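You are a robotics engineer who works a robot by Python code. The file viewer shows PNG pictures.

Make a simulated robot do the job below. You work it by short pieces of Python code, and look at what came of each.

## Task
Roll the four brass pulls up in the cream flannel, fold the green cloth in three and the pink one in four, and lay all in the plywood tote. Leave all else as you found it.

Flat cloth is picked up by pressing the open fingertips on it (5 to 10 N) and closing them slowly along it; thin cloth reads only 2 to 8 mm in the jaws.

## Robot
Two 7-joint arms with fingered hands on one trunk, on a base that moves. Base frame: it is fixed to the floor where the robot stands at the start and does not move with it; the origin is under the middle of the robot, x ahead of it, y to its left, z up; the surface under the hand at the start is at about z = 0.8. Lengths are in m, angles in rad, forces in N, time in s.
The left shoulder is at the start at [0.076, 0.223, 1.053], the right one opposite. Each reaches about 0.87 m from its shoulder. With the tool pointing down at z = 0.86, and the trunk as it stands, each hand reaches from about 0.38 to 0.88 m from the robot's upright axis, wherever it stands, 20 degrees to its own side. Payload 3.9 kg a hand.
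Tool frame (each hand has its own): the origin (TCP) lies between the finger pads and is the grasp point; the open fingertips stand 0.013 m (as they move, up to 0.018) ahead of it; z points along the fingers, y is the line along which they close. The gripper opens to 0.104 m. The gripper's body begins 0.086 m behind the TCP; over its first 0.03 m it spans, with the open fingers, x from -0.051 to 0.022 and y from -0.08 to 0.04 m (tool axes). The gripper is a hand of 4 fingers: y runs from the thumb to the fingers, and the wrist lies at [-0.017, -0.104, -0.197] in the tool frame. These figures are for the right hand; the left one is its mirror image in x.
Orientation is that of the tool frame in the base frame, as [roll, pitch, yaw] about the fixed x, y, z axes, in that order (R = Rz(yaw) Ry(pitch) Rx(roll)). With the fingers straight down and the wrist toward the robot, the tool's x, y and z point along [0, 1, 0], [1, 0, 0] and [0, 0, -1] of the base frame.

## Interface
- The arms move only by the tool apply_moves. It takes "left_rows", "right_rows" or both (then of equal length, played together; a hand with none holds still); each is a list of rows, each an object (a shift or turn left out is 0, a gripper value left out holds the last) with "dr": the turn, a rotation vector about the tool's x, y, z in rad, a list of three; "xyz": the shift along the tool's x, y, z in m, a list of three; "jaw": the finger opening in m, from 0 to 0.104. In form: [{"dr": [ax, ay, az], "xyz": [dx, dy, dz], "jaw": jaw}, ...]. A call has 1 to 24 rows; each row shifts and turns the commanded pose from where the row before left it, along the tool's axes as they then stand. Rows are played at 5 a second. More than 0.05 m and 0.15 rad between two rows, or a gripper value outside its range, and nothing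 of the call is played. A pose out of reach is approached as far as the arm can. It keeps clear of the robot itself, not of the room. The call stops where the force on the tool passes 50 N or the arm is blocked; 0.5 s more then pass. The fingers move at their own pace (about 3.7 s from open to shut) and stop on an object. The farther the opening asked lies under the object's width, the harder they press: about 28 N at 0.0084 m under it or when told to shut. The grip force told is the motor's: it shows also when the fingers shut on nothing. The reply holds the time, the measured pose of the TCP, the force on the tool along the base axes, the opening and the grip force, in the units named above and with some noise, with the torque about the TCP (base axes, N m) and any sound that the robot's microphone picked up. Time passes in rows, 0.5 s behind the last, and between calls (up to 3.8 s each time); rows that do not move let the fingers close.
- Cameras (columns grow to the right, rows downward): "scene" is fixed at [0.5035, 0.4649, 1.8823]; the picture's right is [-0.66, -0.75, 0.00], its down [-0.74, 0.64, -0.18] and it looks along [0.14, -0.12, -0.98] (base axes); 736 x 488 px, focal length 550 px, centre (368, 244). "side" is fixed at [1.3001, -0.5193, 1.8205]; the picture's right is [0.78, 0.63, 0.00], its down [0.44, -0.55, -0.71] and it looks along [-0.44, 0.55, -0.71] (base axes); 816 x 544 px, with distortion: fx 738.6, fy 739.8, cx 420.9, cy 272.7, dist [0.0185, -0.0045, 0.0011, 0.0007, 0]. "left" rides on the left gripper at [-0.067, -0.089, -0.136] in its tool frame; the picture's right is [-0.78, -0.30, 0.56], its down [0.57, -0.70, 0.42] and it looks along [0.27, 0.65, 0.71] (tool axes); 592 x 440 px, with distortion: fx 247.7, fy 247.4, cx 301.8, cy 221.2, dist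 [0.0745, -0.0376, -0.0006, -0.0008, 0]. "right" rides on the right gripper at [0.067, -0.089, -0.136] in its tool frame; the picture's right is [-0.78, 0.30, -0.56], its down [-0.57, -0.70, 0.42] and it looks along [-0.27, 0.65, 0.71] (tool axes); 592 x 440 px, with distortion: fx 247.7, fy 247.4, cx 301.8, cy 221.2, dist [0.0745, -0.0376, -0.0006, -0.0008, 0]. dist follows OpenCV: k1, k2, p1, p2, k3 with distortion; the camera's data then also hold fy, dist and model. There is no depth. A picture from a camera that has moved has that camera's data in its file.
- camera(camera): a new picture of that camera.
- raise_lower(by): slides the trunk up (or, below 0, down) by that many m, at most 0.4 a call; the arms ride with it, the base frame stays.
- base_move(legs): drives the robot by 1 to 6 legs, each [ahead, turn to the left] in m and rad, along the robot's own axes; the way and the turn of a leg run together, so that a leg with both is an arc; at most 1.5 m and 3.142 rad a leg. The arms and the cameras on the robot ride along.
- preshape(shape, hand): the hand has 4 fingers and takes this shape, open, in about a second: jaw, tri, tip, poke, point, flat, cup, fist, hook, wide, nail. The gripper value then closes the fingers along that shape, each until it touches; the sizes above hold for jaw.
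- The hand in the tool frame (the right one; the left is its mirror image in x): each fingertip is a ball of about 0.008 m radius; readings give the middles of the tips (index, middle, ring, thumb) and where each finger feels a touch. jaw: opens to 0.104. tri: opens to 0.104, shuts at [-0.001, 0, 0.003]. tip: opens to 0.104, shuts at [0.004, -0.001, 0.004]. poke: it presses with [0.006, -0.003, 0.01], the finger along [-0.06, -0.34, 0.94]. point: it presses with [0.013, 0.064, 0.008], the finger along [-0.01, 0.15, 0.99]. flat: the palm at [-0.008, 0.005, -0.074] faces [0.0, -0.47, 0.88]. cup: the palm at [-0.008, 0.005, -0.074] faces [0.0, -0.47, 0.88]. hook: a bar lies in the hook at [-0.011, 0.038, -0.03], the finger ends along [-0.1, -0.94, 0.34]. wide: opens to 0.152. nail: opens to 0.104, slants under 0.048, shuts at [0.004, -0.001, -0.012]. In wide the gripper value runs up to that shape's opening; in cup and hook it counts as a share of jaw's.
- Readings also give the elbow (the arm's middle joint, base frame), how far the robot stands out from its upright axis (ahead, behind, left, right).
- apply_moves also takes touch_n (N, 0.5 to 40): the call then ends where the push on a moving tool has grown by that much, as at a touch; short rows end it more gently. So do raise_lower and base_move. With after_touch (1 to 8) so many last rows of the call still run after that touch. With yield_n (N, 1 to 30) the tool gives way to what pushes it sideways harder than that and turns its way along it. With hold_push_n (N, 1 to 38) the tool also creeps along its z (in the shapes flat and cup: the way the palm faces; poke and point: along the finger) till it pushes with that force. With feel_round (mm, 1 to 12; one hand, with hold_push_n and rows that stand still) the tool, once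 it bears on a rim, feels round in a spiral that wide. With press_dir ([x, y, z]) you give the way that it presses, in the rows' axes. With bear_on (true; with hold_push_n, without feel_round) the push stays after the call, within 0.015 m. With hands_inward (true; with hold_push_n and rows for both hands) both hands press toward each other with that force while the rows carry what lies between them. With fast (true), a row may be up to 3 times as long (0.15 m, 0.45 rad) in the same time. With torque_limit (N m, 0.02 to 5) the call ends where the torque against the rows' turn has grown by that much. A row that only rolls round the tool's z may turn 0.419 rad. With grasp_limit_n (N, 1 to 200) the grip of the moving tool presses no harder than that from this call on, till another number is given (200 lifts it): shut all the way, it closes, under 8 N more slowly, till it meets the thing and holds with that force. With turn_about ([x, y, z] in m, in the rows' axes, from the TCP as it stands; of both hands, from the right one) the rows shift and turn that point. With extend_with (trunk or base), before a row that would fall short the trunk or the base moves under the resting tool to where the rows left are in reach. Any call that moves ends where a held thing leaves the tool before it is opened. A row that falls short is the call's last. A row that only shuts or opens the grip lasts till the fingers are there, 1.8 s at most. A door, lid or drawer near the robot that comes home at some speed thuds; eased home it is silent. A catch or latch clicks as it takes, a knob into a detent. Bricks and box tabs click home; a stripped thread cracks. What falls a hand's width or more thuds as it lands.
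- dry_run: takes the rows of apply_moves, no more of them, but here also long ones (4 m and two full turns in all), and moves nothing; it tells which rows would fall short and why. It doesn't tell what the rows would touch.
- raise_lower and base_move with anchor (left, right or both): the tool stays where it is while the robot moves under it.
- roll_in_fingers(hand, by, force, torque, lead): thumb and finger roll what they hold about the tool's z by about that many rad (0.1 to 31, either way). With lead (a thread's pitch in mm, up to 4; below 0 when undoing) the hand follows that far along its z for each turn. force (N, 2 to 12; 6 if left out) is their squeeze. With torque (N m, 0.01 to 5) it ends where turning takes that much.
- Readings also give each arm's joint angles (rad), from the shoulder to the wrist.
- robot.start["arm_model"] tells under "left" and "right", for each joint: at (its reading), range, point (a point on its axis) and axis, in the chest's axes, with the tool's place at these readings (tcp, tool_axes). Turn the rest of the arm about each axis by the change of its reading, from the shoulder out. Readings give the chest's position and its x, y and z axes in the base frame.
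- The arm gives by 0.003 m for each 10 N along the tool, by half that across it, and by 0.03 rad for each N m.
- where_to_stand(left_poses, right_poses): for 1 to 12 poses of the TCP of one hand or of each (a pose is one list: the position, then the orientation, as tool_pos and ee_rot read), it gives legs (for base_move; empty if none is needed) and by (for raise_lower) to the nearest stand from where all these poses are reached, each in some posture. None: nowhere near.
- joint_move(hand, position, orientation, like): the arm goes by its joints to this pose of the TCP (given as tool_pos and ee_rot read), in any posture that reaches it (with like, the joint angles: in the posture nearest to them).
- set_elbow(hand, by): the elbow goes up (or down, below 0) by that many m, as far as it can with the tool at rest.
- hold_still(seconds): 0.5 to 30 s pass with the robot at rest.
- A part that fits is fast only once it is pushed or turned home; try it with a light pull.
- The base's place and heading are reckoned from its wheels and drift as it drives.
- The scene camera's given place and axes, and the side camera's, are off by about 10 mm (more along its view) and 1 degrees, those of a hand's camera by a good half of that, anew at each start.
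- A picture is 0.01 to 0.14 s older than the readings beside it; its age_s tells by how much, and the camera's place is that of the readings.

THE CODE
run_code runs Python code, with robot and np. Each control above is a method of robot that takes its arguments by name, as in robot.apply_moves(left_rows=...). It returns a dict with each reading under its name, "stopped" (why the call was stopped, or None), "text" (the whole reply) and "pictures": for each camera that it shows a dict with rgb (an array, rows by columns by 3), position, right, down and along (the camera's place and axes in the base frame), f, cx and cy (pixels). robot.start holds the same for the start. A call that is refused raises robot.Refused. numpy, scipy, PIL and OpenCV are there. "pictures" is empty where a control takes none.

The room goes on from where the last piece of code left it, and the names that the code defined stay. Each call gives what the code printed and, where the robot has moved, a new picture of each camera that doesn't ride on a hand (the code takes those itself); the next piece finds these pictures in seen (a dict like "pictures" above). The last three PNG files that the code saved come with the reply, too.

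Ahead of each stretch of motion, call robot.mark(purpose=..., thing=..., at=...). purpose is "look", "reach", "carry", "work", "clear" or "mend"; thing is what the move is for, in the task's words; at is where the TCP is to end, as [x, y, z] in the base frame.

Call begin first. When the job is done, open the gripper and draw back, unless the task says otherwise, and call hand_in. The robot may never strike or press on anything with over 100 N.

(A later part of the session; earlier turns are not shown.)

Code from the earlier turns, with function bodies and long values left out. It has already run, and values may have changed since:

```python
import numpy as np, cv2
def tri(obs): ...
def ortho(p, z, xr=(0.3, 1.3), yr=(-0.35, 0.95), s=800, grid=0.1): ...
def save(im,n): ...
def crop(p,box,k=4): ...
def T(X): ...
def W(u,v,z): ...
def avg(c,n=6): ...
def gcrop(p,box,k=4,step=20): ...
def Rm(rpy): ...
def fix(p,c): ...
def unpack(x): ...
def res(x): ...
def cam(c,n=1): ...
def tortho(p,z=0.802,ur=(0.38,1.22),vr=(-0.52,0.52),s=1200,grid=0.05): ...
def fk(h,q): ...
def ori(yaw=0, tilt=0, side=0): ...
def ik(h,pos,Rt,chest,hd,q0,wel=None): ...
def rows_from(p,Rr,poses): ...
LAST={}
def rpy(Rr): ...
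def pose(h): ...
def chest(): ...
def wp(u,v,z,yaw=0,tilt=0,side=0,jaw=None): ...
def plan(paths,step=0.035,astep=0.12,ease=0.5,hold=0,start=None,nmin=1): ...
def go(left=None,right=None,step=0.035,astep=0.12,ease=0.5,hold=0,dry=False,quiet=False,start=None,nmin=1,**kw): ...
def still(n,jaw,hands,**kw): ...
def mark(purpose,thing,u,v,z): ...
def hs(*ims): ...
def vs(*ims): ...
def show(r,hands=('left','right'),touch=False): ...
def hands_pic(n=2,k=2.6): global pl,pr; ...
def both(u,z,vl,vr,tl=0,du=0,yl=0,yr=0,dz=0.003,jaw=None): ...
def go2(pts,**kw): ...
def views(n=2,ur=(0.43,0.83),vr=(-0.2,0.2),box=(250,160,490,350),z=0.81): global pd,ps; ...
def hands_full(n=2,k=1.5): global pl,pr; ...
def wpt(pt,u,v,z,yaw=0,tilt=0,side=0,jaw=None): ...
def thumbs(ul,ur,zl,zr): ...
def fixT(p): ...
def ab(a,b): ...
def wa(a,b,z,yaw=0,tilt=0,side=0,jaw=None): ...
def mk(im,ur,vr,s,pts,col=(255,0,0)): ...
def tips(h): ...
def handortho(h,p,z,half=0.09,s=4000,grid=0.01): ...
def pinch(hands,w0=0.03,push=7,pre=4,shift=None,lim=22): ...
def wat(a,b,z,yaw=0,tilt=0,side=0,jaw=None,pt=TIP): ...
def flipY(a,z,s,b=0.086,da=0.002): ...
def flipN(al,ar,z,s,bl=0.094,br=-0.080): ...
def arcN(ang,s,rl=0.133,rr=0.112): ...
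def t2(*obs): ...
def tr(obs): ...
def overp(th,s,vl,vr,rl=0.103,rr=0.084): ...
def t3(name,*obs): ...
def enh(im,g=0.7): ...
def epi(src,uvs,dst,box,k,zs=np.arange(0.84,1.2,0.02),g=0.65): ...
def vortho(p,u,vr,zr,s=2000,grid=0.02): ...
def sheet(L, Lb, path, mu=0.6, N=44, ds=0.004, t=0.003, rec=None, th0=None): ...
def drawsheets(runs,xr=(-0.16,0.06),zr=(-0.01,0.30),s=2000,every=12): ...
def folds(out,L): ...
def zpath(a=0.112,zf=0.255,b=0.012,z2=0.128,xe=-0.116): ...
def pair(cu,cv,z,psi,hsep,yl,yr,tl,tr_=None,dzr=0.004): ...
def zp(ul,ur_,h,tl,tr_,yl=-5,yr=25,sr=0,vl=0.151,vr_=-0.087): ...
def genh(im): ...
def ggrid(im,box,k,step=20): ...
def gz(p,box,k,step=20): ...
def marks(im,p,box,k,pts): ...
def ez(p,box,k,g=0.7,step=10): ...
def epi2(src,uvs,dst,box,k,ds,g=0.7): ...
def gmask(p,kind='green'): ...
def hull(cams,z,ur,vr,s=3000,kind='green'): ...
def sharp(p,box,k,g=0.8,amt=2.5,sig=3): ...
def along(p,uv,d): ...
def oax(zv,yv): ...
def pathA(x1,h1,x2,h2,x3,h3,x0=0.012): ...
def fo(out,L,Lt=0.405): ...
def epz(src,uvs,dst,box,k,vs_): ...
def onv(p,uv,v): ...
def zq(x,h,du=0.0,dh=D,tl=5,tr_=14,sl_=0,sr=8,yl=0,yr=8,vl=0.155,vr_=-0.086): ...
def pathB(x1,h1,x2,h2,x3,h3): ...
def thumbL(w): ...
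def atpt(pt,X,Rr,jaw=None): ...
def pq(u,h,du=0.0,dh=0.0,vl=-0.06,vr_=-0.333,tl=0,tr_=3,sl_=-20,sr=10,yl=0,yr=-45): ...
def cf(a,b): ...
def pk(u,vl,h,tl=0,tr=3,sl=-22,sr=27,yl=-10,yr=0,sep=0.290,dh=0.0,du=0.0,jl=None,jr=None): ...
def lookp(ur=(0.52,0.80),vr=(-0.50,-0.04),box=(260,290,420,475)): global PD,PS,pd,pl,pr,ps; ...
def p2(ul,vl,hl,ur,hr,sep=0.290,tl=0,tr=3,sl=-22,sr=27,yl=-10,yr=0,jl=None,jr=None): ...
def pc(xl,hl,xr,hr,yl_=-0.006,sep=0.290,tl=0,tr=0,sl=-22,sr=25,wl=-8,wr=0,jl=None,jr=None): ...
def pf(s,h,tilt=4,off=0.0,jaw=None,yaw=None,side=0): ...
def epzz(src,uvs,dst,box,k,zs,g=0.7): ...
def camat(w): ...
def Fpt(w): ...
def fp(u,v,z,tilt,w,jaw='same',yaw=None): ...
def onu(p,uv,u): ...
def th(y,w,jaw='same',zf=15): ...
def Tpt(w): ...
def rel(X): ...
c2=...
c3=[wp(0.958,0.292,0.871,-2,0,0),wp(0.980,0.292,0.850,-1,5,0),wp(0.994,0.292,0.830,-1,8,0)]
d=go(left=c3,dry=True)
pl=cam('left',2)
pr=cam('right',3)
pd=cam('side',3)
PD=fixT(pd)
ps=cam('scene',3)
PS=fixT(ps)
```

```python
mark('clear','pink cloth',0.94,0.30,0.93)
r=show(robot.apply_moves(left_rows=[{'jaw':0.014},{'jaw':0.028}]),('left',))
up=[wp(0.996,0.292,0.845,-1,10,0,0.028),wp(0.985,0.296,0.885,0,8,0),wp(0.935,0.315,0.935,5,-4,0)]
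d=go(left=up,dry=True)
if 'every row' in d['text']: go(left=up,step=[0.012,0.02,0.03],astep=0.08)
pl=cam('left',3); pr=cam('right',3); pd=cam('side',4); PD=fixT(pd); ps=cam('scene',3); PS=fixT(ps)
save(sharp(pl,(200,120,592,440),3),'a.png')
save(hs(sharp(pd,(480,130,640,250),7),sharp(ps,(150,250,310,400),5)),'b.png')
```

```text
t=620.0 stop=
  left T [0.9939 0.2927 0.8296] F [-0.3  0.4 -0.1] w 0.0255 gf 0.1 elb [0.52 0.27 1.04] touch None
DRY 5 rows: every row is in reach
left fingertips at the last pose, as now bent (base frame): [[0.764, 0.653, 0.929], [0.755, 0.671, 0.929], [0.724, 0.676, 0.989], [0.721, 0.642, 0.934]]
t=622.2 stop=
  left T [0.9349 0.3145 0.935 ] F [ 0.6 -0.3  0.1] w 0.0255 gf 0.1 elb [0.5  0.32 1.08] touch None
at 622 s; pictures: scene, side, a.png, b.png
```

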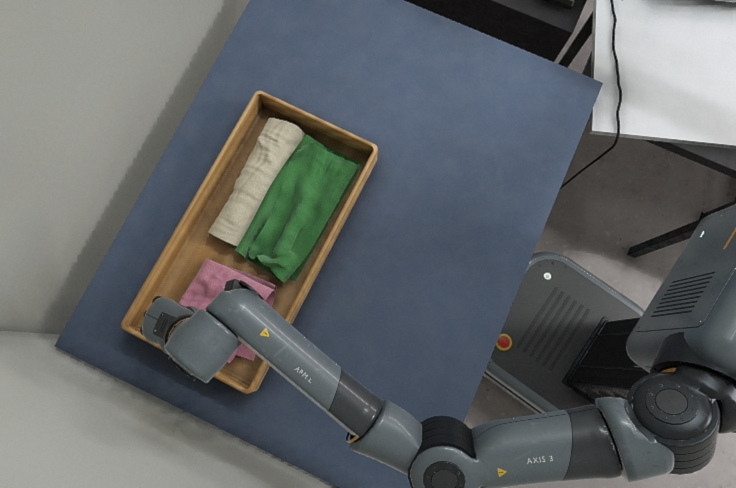

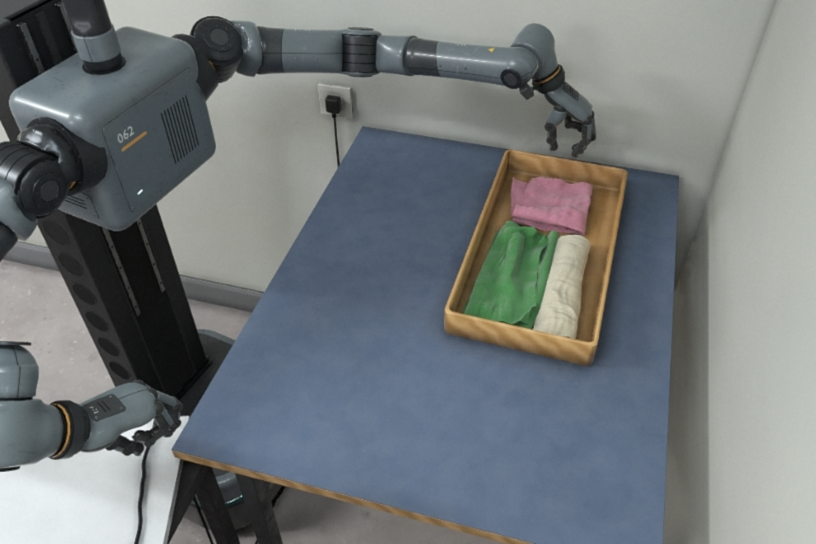

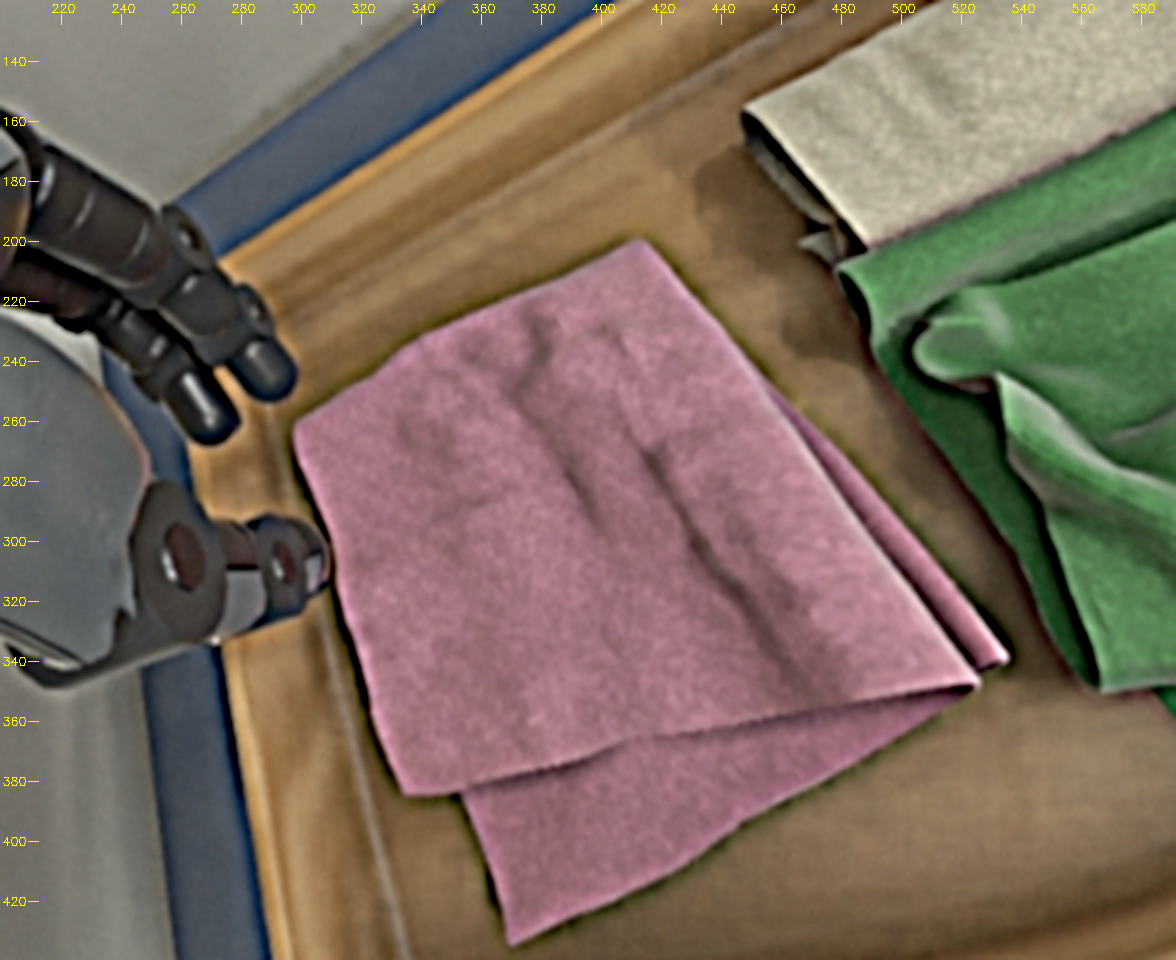

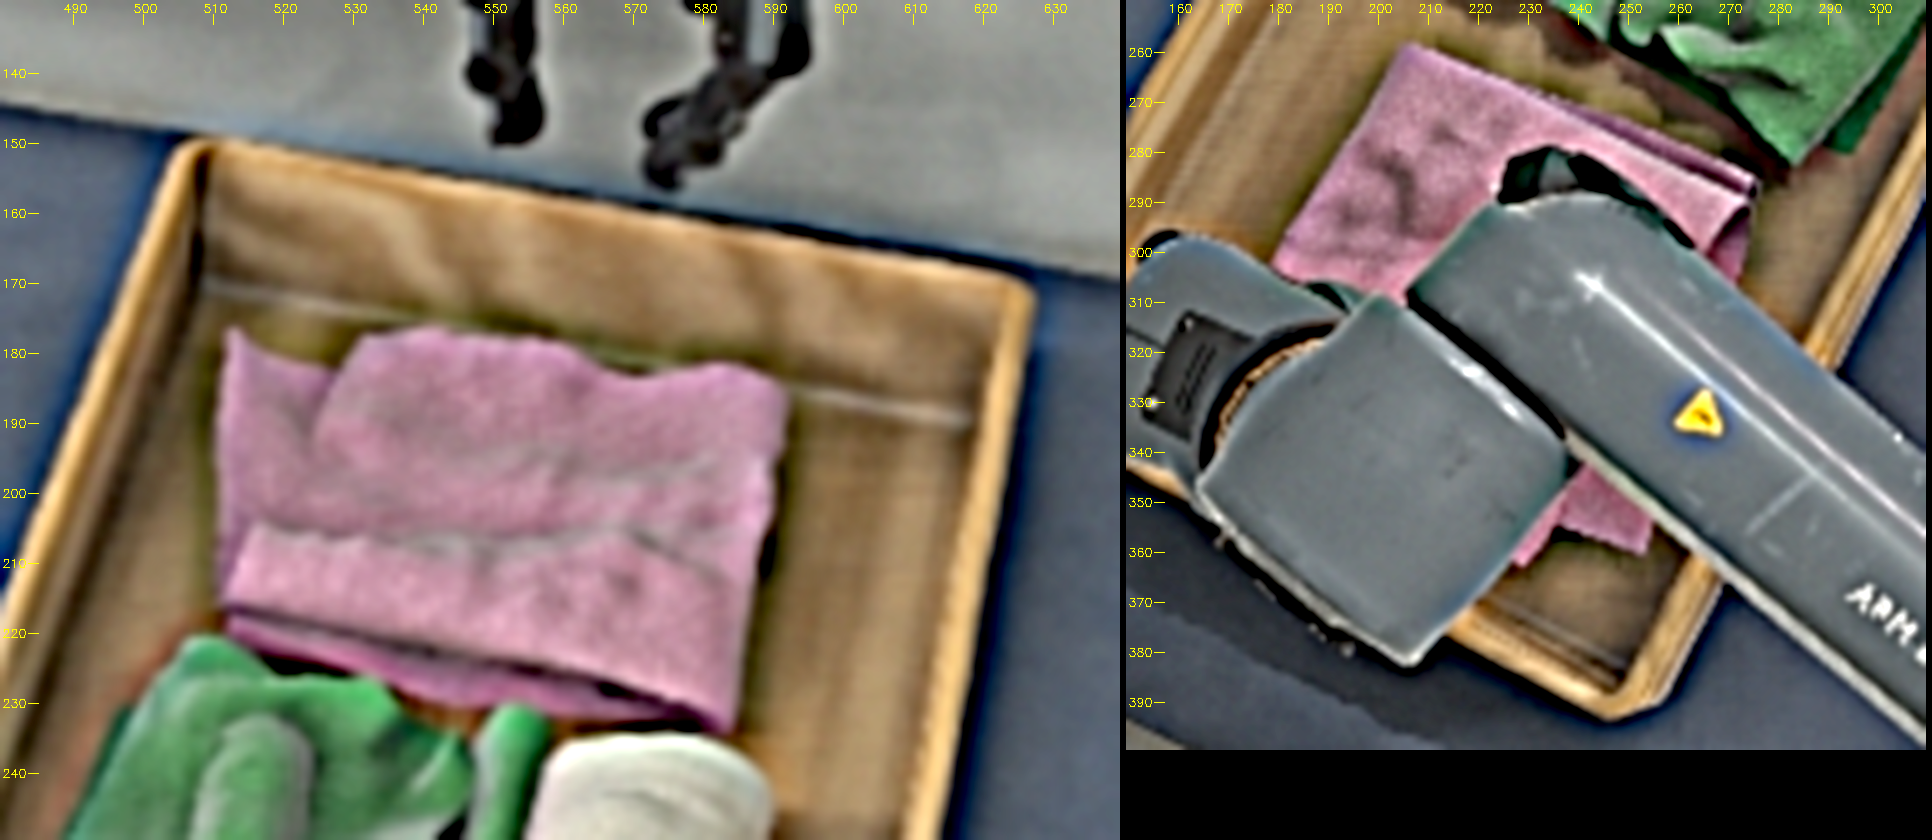

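```python
pl=cam('left',5)
save(tortho(pl,0.818,(0.78,1.08),(0.16,0.42),3400,0.02),'a.png')
t3('top corner',(pl,(334,384)),(PS,(228,362))); t3('2nd corner',(pl,(370,434)),(PS,(253,360)),(PD,(513,176.5)))
t3('fold left',(pl,(297,262)),(PD,(591,186))); t3('fold right',(pl,(413,199)),(PD,(584,234)),(PS,(206,258)))
t3('up spine',(pl,(525,347)),(PD,(512,215))); t3('low spine',(pl,(536,339)),(PD,(512,220)))
t3('top corner',(pl,(334,384)),(PD,(531,178)))
```

```text
top corner [0.8744 0.3668 0.8116] [0.0012 0.0012]
2nd corner [0.8335 0.3428 0.8224] [0.0008 0.0004 0.0004]
fold left [1.0036 0.365  0.8174] [0.0006 0.0006]
fold right [1.0083 0.2124 0.8078] [0.0002 0.0002 0.0003]
up spine [0.8571 0.2114 0.8239] [0.0005 0.0005]
low spine [0.8593 0.202  0.8185] [0.0004 0.0004]
top corner [0.8721 0.367  0.8092] [0.0014 0.0014]
at 622 s; pictures: a.png
```

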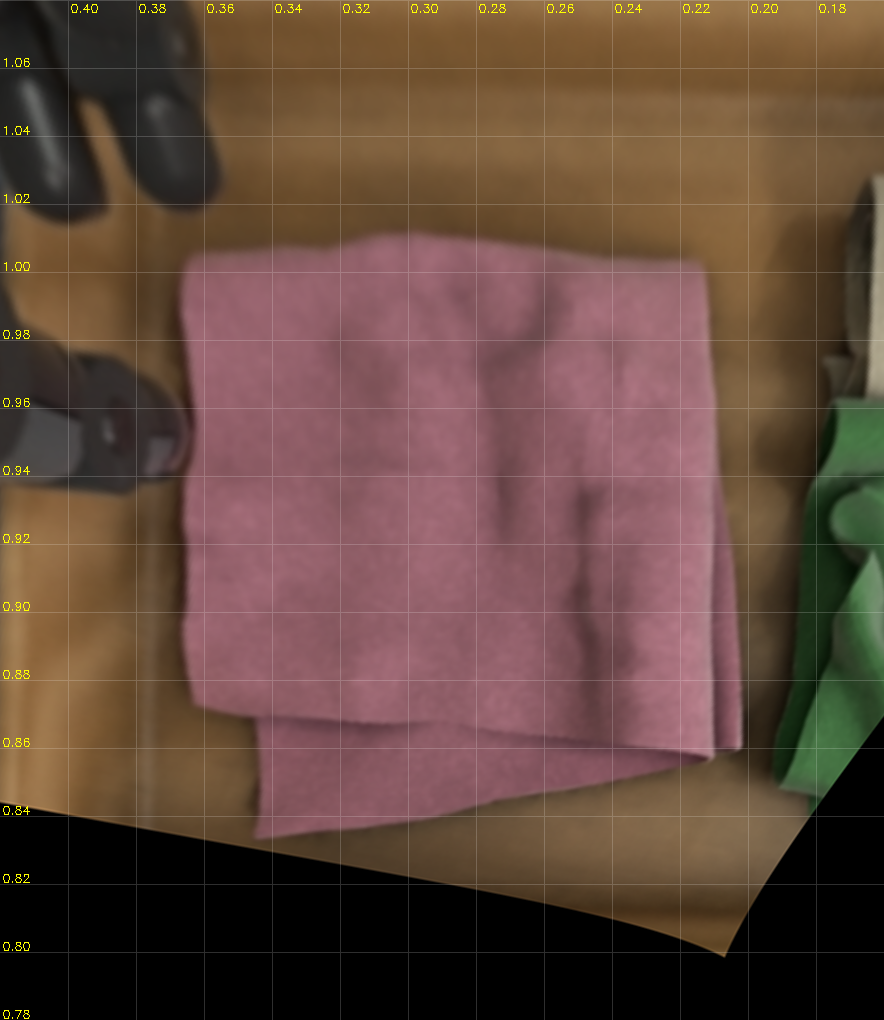

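```python
YS=15; X=np.array([0.853,0.318,0.8235])
st=atpt(Tpt(0.048),X,ori(YS,2,0),0.048)
hi=atpt(Tpt(0.048),X+np.array([0.004,0,0.045]),ori(YS-2,1,0),0.048)
d=go(left=[hi,st],dry=True)
if 'every row' in d['text']:
    mark('mend','pink cloth',*T(st[0]))
    go(left=[hi,st],step=[0.022,0.013],astep=0.07)
    print(tips('left'))
    pl=cam('left',2); b0=sharp(pl,(200,150,592,440),2)
    p,Rr=pose('left'); X=T(p+Rr@Tpt(0.047))
    S=[atpt(Tpt(w),X,ori(YS,t,0),w) for w,t in zip([0.043,0.038,0.033,0.028,0.023,0.019],[2,2.2,2.4,2.6,2.8,3])]
    rows=[{'xyz':[0,0,0]}]*3+rows_from(p,Rr,S)
    if abs(LAST['left_wrist_force'][0])<3 and abs(LAST['left_wrist_force'][1])<3:
        r=show(robot.apply_moves(left_rows=rows,hold_push_n=4,grasp_limit_n=16),('left',),touch=True)
    print(tips('left'))
    pl=cam('left',2); pd=cam('side',3); ps=cam('scene',2)
    save(hs(b0,sharp(pl,(200,150,592,440),2)),'a.png')
    save(hs(sharp(pd,(480,130,640,250),7),sharp(ps,(150,250,310,400),5)),'b.png')
```

```text
DRY 5 rows: every row is in reach
left fingertips at the last pose, as now bent (base frame): [[0.714, 0.65, 0.824], [0.701, 0.666, 0.824], [0.665, 0.662, 0.881], [0.673, 0.631, 0.823]]
t=624.3 stop=
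  left T [0.8858 0.3277 0.8264] F [ 0.1 -0.   0.1] w 0.0462 gf 0.1 elb [0.43 0.37 1.03] touch None
[[0.92   0.3265 0.8236]
 [0.9135 0.3465 0.8232]
 [0.869  0.3544 0.8799]
 [0.8542 0.3191 0.8221]]
t=626.6 stop=
  left T [0.8721 0.3232 0.8202] F [0.2 0.3 0. ] w 0.0226 gf 6.5 elb [0.41 0.38 1.03] touch None
[[0.8928 0.3204 0.8177]
 [0.8863 0.3387 0.8185]
 [0.8551 0.3501 0.8746]
 [0.8563 0.3188 0.8166]]
at 627 s; pictures: scene, side, a.png, b.png
```

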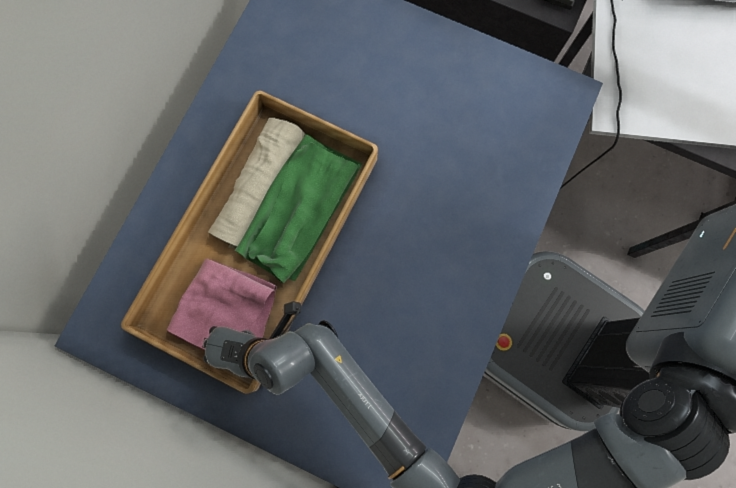

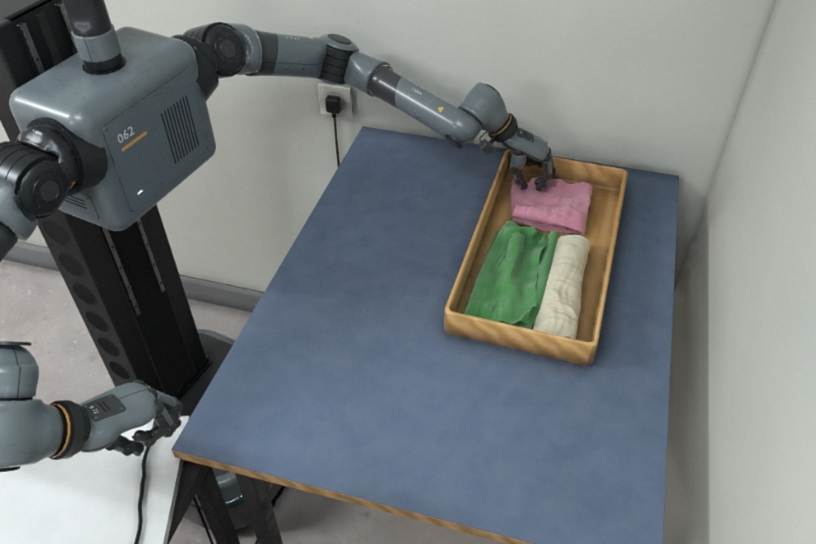

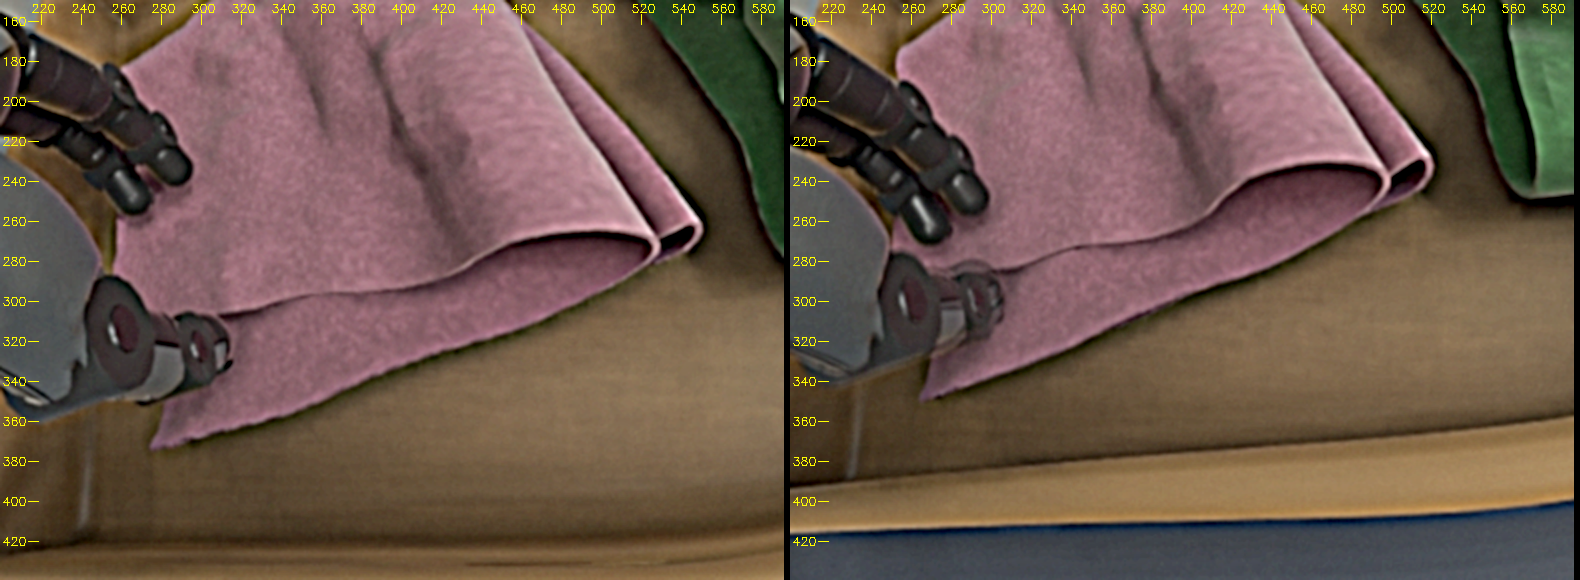

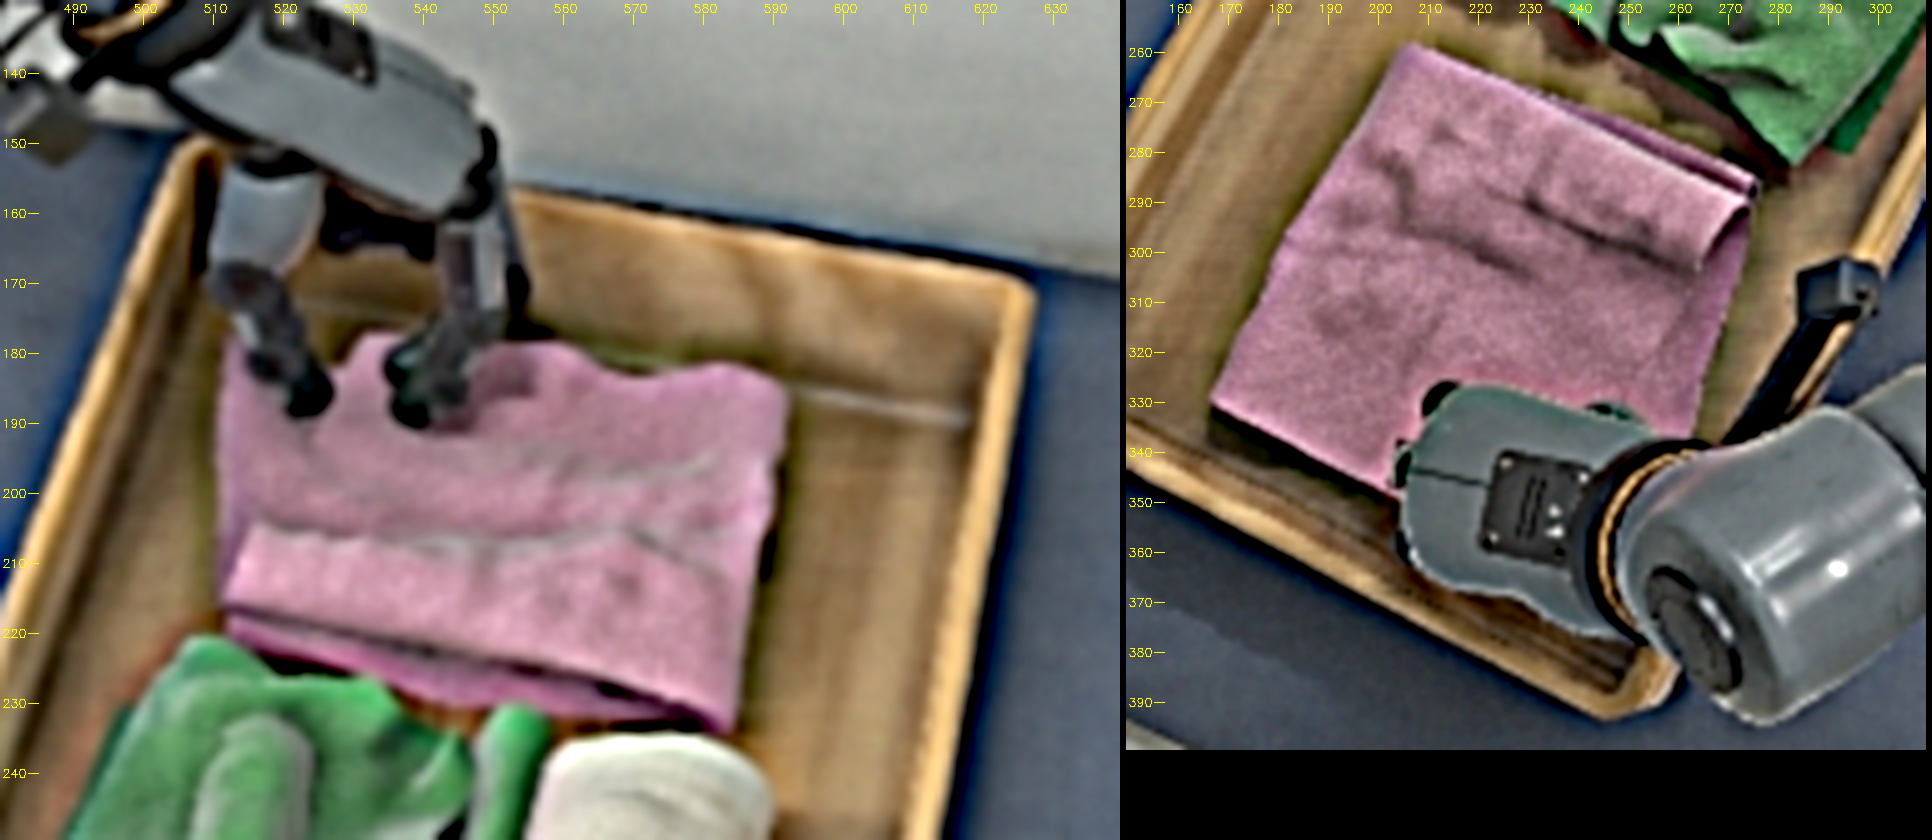

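```python
show(robot.hold_still(seconds=0.5),('left',)); print(tips('left'))
X=np.array([0.853,0.318,0.818])
S=[atpt(Tpt(w),X,ori(YS,t,0),w) for w,t in zip([0.026,0.032,0.038,0.044,0.048],[3,2.8,2.6,2.4,2.2])]
mark('mend','pink cloth',0.872,0.323,0.816)
r=show(robot.apply_moves(left_rows=rows_from(*pose('left'),S)),('left',))
r=show(robot.apply_moves(left_rows=[{'xyz':[0,0,0]}]*5,hold_push_n=4),('left',),touch=True)
print(tips('left'))
pl=cam('left',2); save(sharp(pl,(200,150,592,440),3),'a.png')
```

```text
t=627.3 stop=
  left T [0.8723 0.3231 0.8201] F [ 0.2  0.3 -0. ] w 0.0178 gf 0.1 elb [0.41 0.38 1.03] touch None
[[0.891  0.3189 0.8173]
 [0.8865 0.3387 0.8171]
 [0.8548 0.3495 0.8738]
 [0.8539 0.3189 0.8164]]
t=628.7 stop=
  left T [0.885  0.3264 0.8209] F [ 0.2  0.1 -0.2] w 0.0448 gf 0.0 elb [0.43 0.37 1.03] touch None
t=630.2 stop=
  left T [0.8853 0.3266 0.816 ] F [0.2 0.1 1.5] w 0.0477 gf 0.0 elb [0.43 0.37 1.03] touch None
[[0.9183 0.3247 0.8136]
 [0.9135 0.3457 0.8145]
 [0.8688 0.3534 0.8697]
 [0.8535 0.3181 0.8118]]
at 630 s; pictures: scene, side, a.png
```

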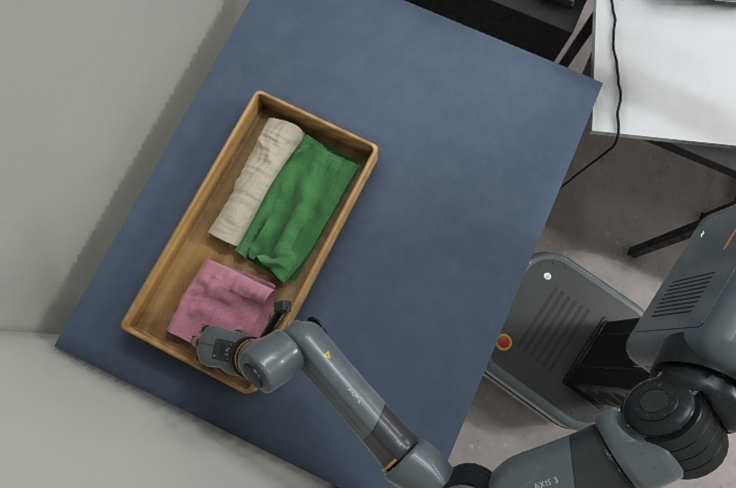

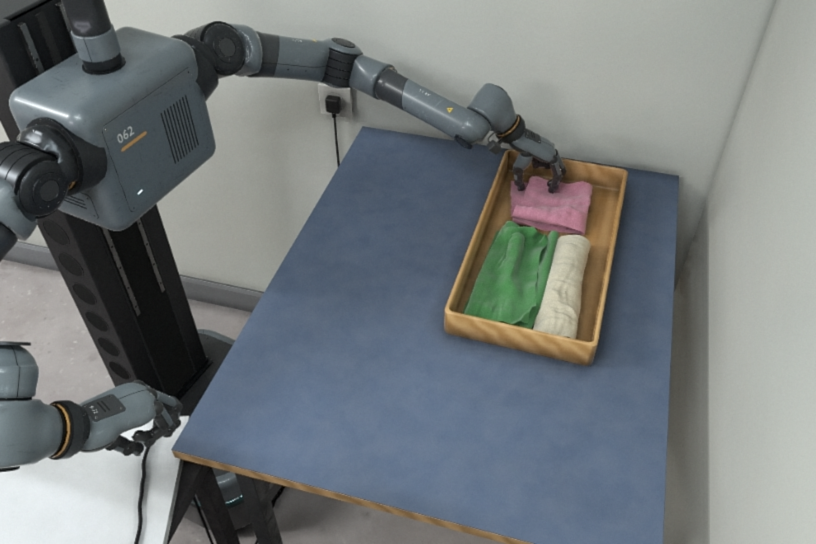

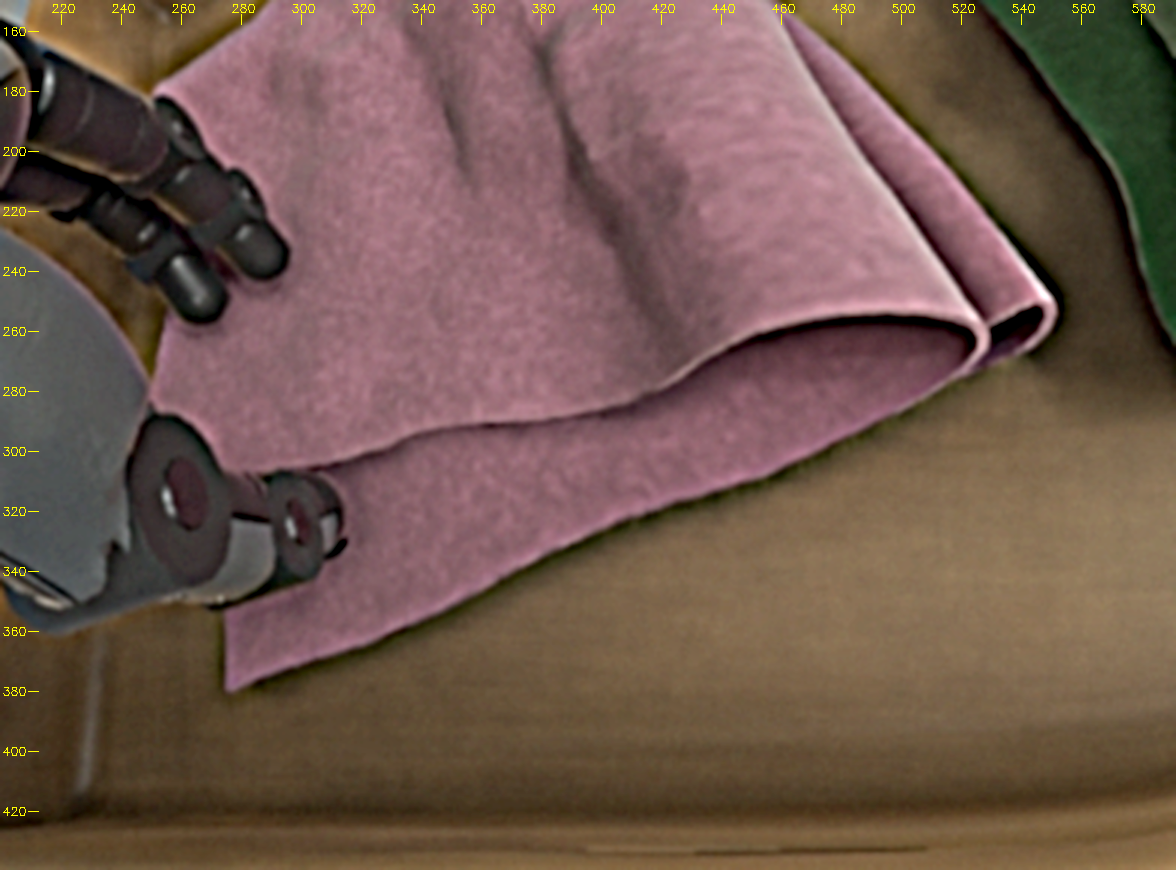

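```python
p,Rr=pose('left'); X=T(p+Rr@Tpt(0.0477))
S=[atpt(Tpt(0.0477),X,ori(YS,1.0,0),None)]*2+[atpt(Tpt(w),X,ori(YS,1.0,0),w) for w in [0.043,0.038,0.033,0.028,0.023,0.019,0.019]]
r=show(robot.apply_moves(left_rows=rows_from(p,Rr,S),hold_push_n=5,grasp_limit_n=16),('left',),touch=True)
print(tips('left'))
pl=cam('left',2); pd=cam('side',3); ps=cam('scene',2)
save(sharp(pl,(200,150,592,440),3),'a.png')
save(hs(sharp(pd,(480,130,640,250),7),sharp(ps,(150,250,310,400),5)),'b.png')
```

```text
t=632.5 stop=
  left T [0.8728 0.3228 0.8146] F [ 1.4 -0.2  5.4] w 0.017 gf 3.2 elb [0.42 0.38 1.02] touch None
[[0.888  0.3191 0.8117]
 [0.8846 0.337  0.8111]
 [0.8587 0.3496 0.8794]
 [0.8623 0.3185 0.813 ]]
at 633 s; pictures: scene, side, a.png, b.png
```

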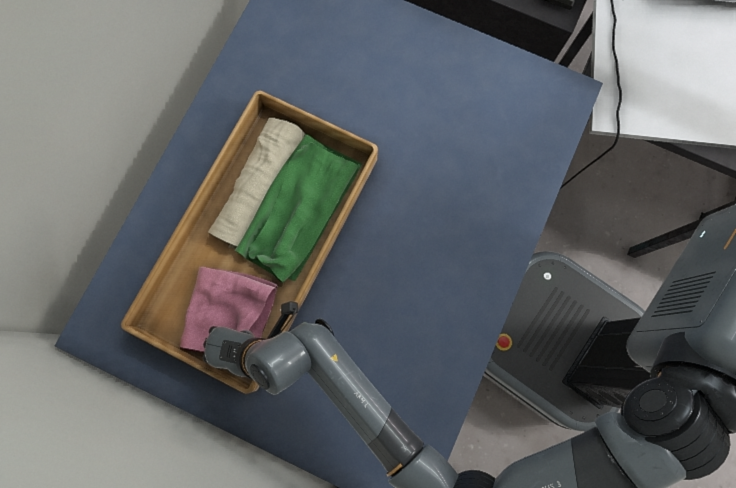

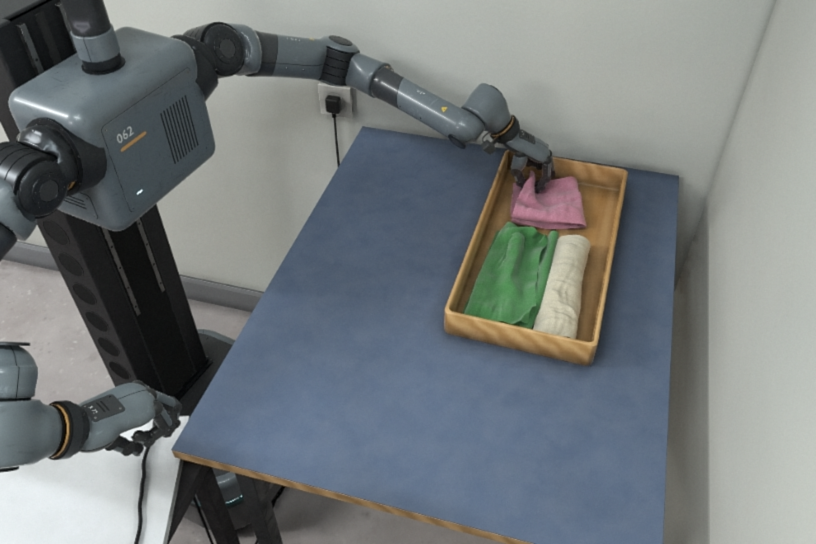

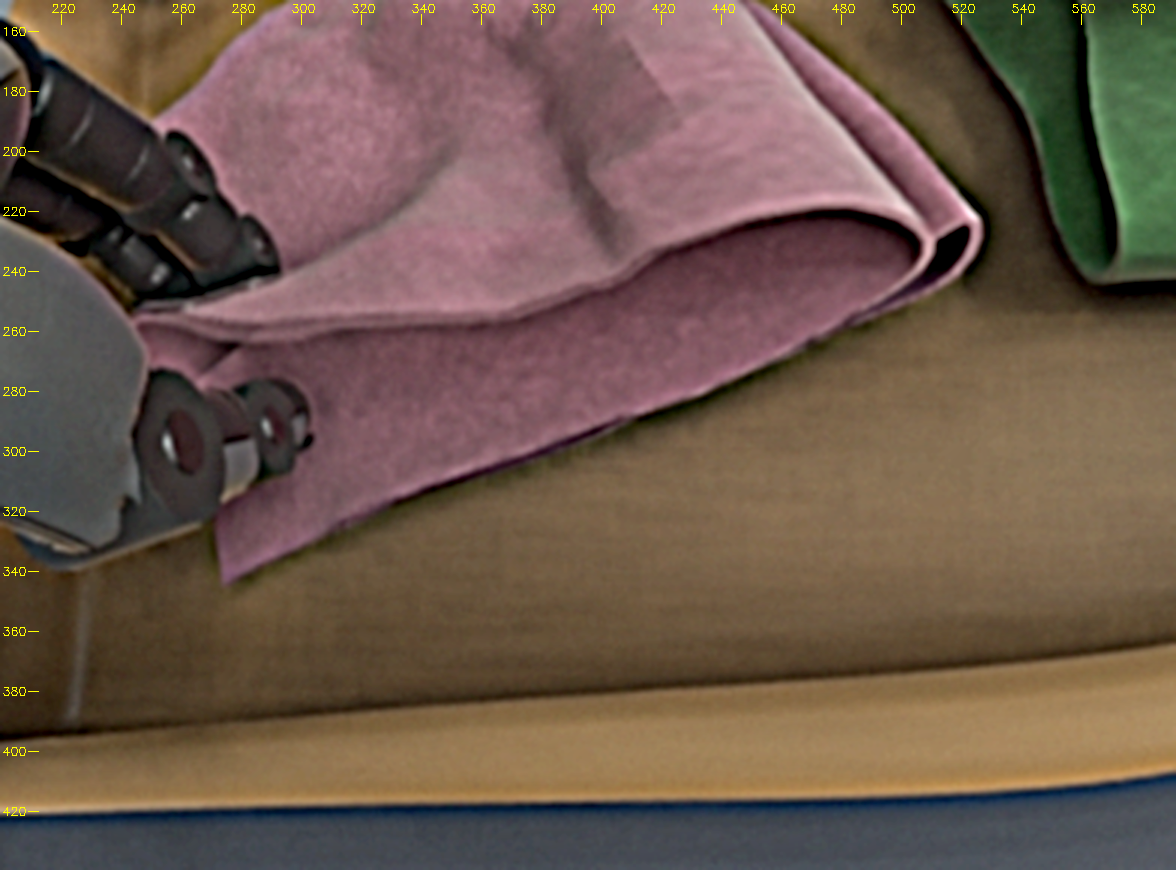

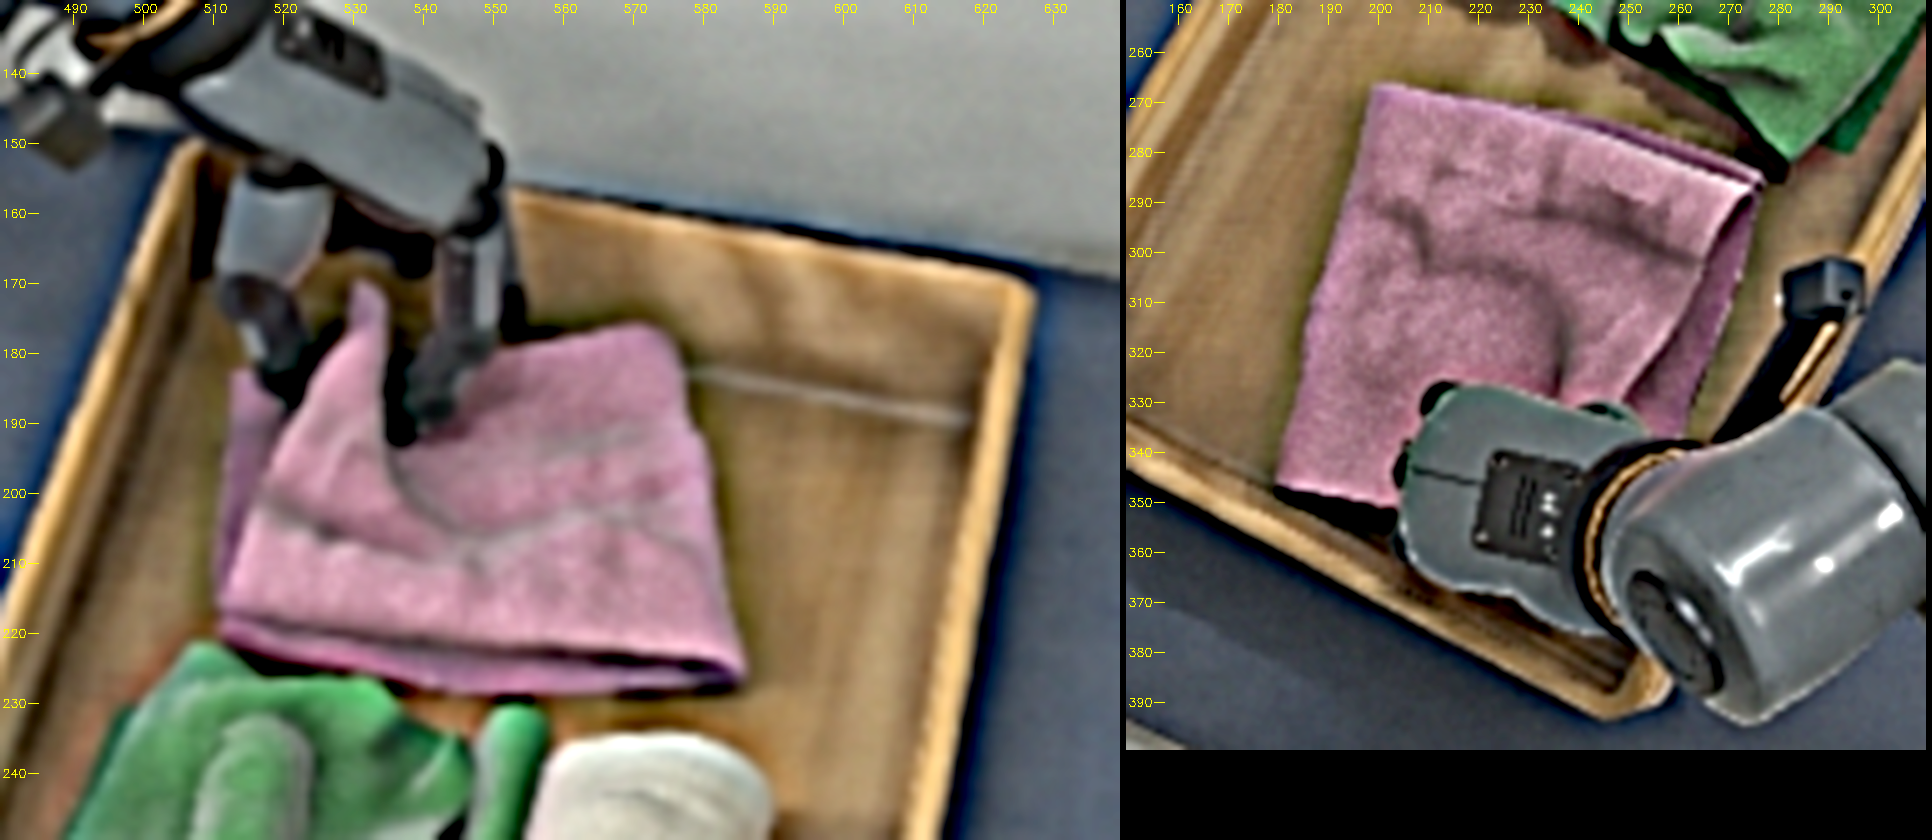

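```python
show(robot.hold_still(seconds=0.5),('left',)); print(tips('left'))
p,Rr=pose('left'); X=T(p+Rr@Tpt(0.019))
S=[atpt(Tpt(w),X,ori(YS,1.0,0),w) for w in [0.024,0.029,0.034,0.039,0.044,0.048,0.048]]
mark('mend','pink cloth',0.885,0.327,0.815)
r=show(robot.apply_moves(left_rows=rows_from(p,Rr,S)),('left',),touch=True)
print(tips('left'))
pl=cam('left',3); pd=cam('side',3); ps=cam('scene',3); PS=fixT(ps); PD=fixT(pd)
save(sharp(pl,(200,150,592,440),3),'a.png')
save(hs(sharp(pd,(480,130,640,250),7),sharp(ps,(150,250,310,400),5)),'b.png')
save(tortho(pl,0.808,(0.79,1.04),(0.17,0.42),3400,0.02),'c.png')
```

```text
t=633.5 stop=
  left T [0.8725 0.3227 0.8151] F [ 1.2 -0.   6.7] w 0.0141 gf 0.8 elb [0.42 0.38 1.03] touch None
[[0.8886 0.3188 0.8119]
 [0.8843 0.3369 0.8115]
 [0.8559 0.3499 0.8716]
 [0.8593 0.3194 0.8114]]
t=635.5 stop=
  left T [0.8852 0.3267 0.8147] F [ 0.3 -0.1  4.3] w 0.044 gf 12.5 elb [0.43 0.36 1.03] touch None
[[0.9157 0.3255 0.8107]
 [0.9109 0.3451 0.8111]
 [0.8696 0.3537 0.8716]
 [0.8608 0.3198 0.8125]]
at 636 s; pictures: scene, side, a.png, b.png, c.png
```

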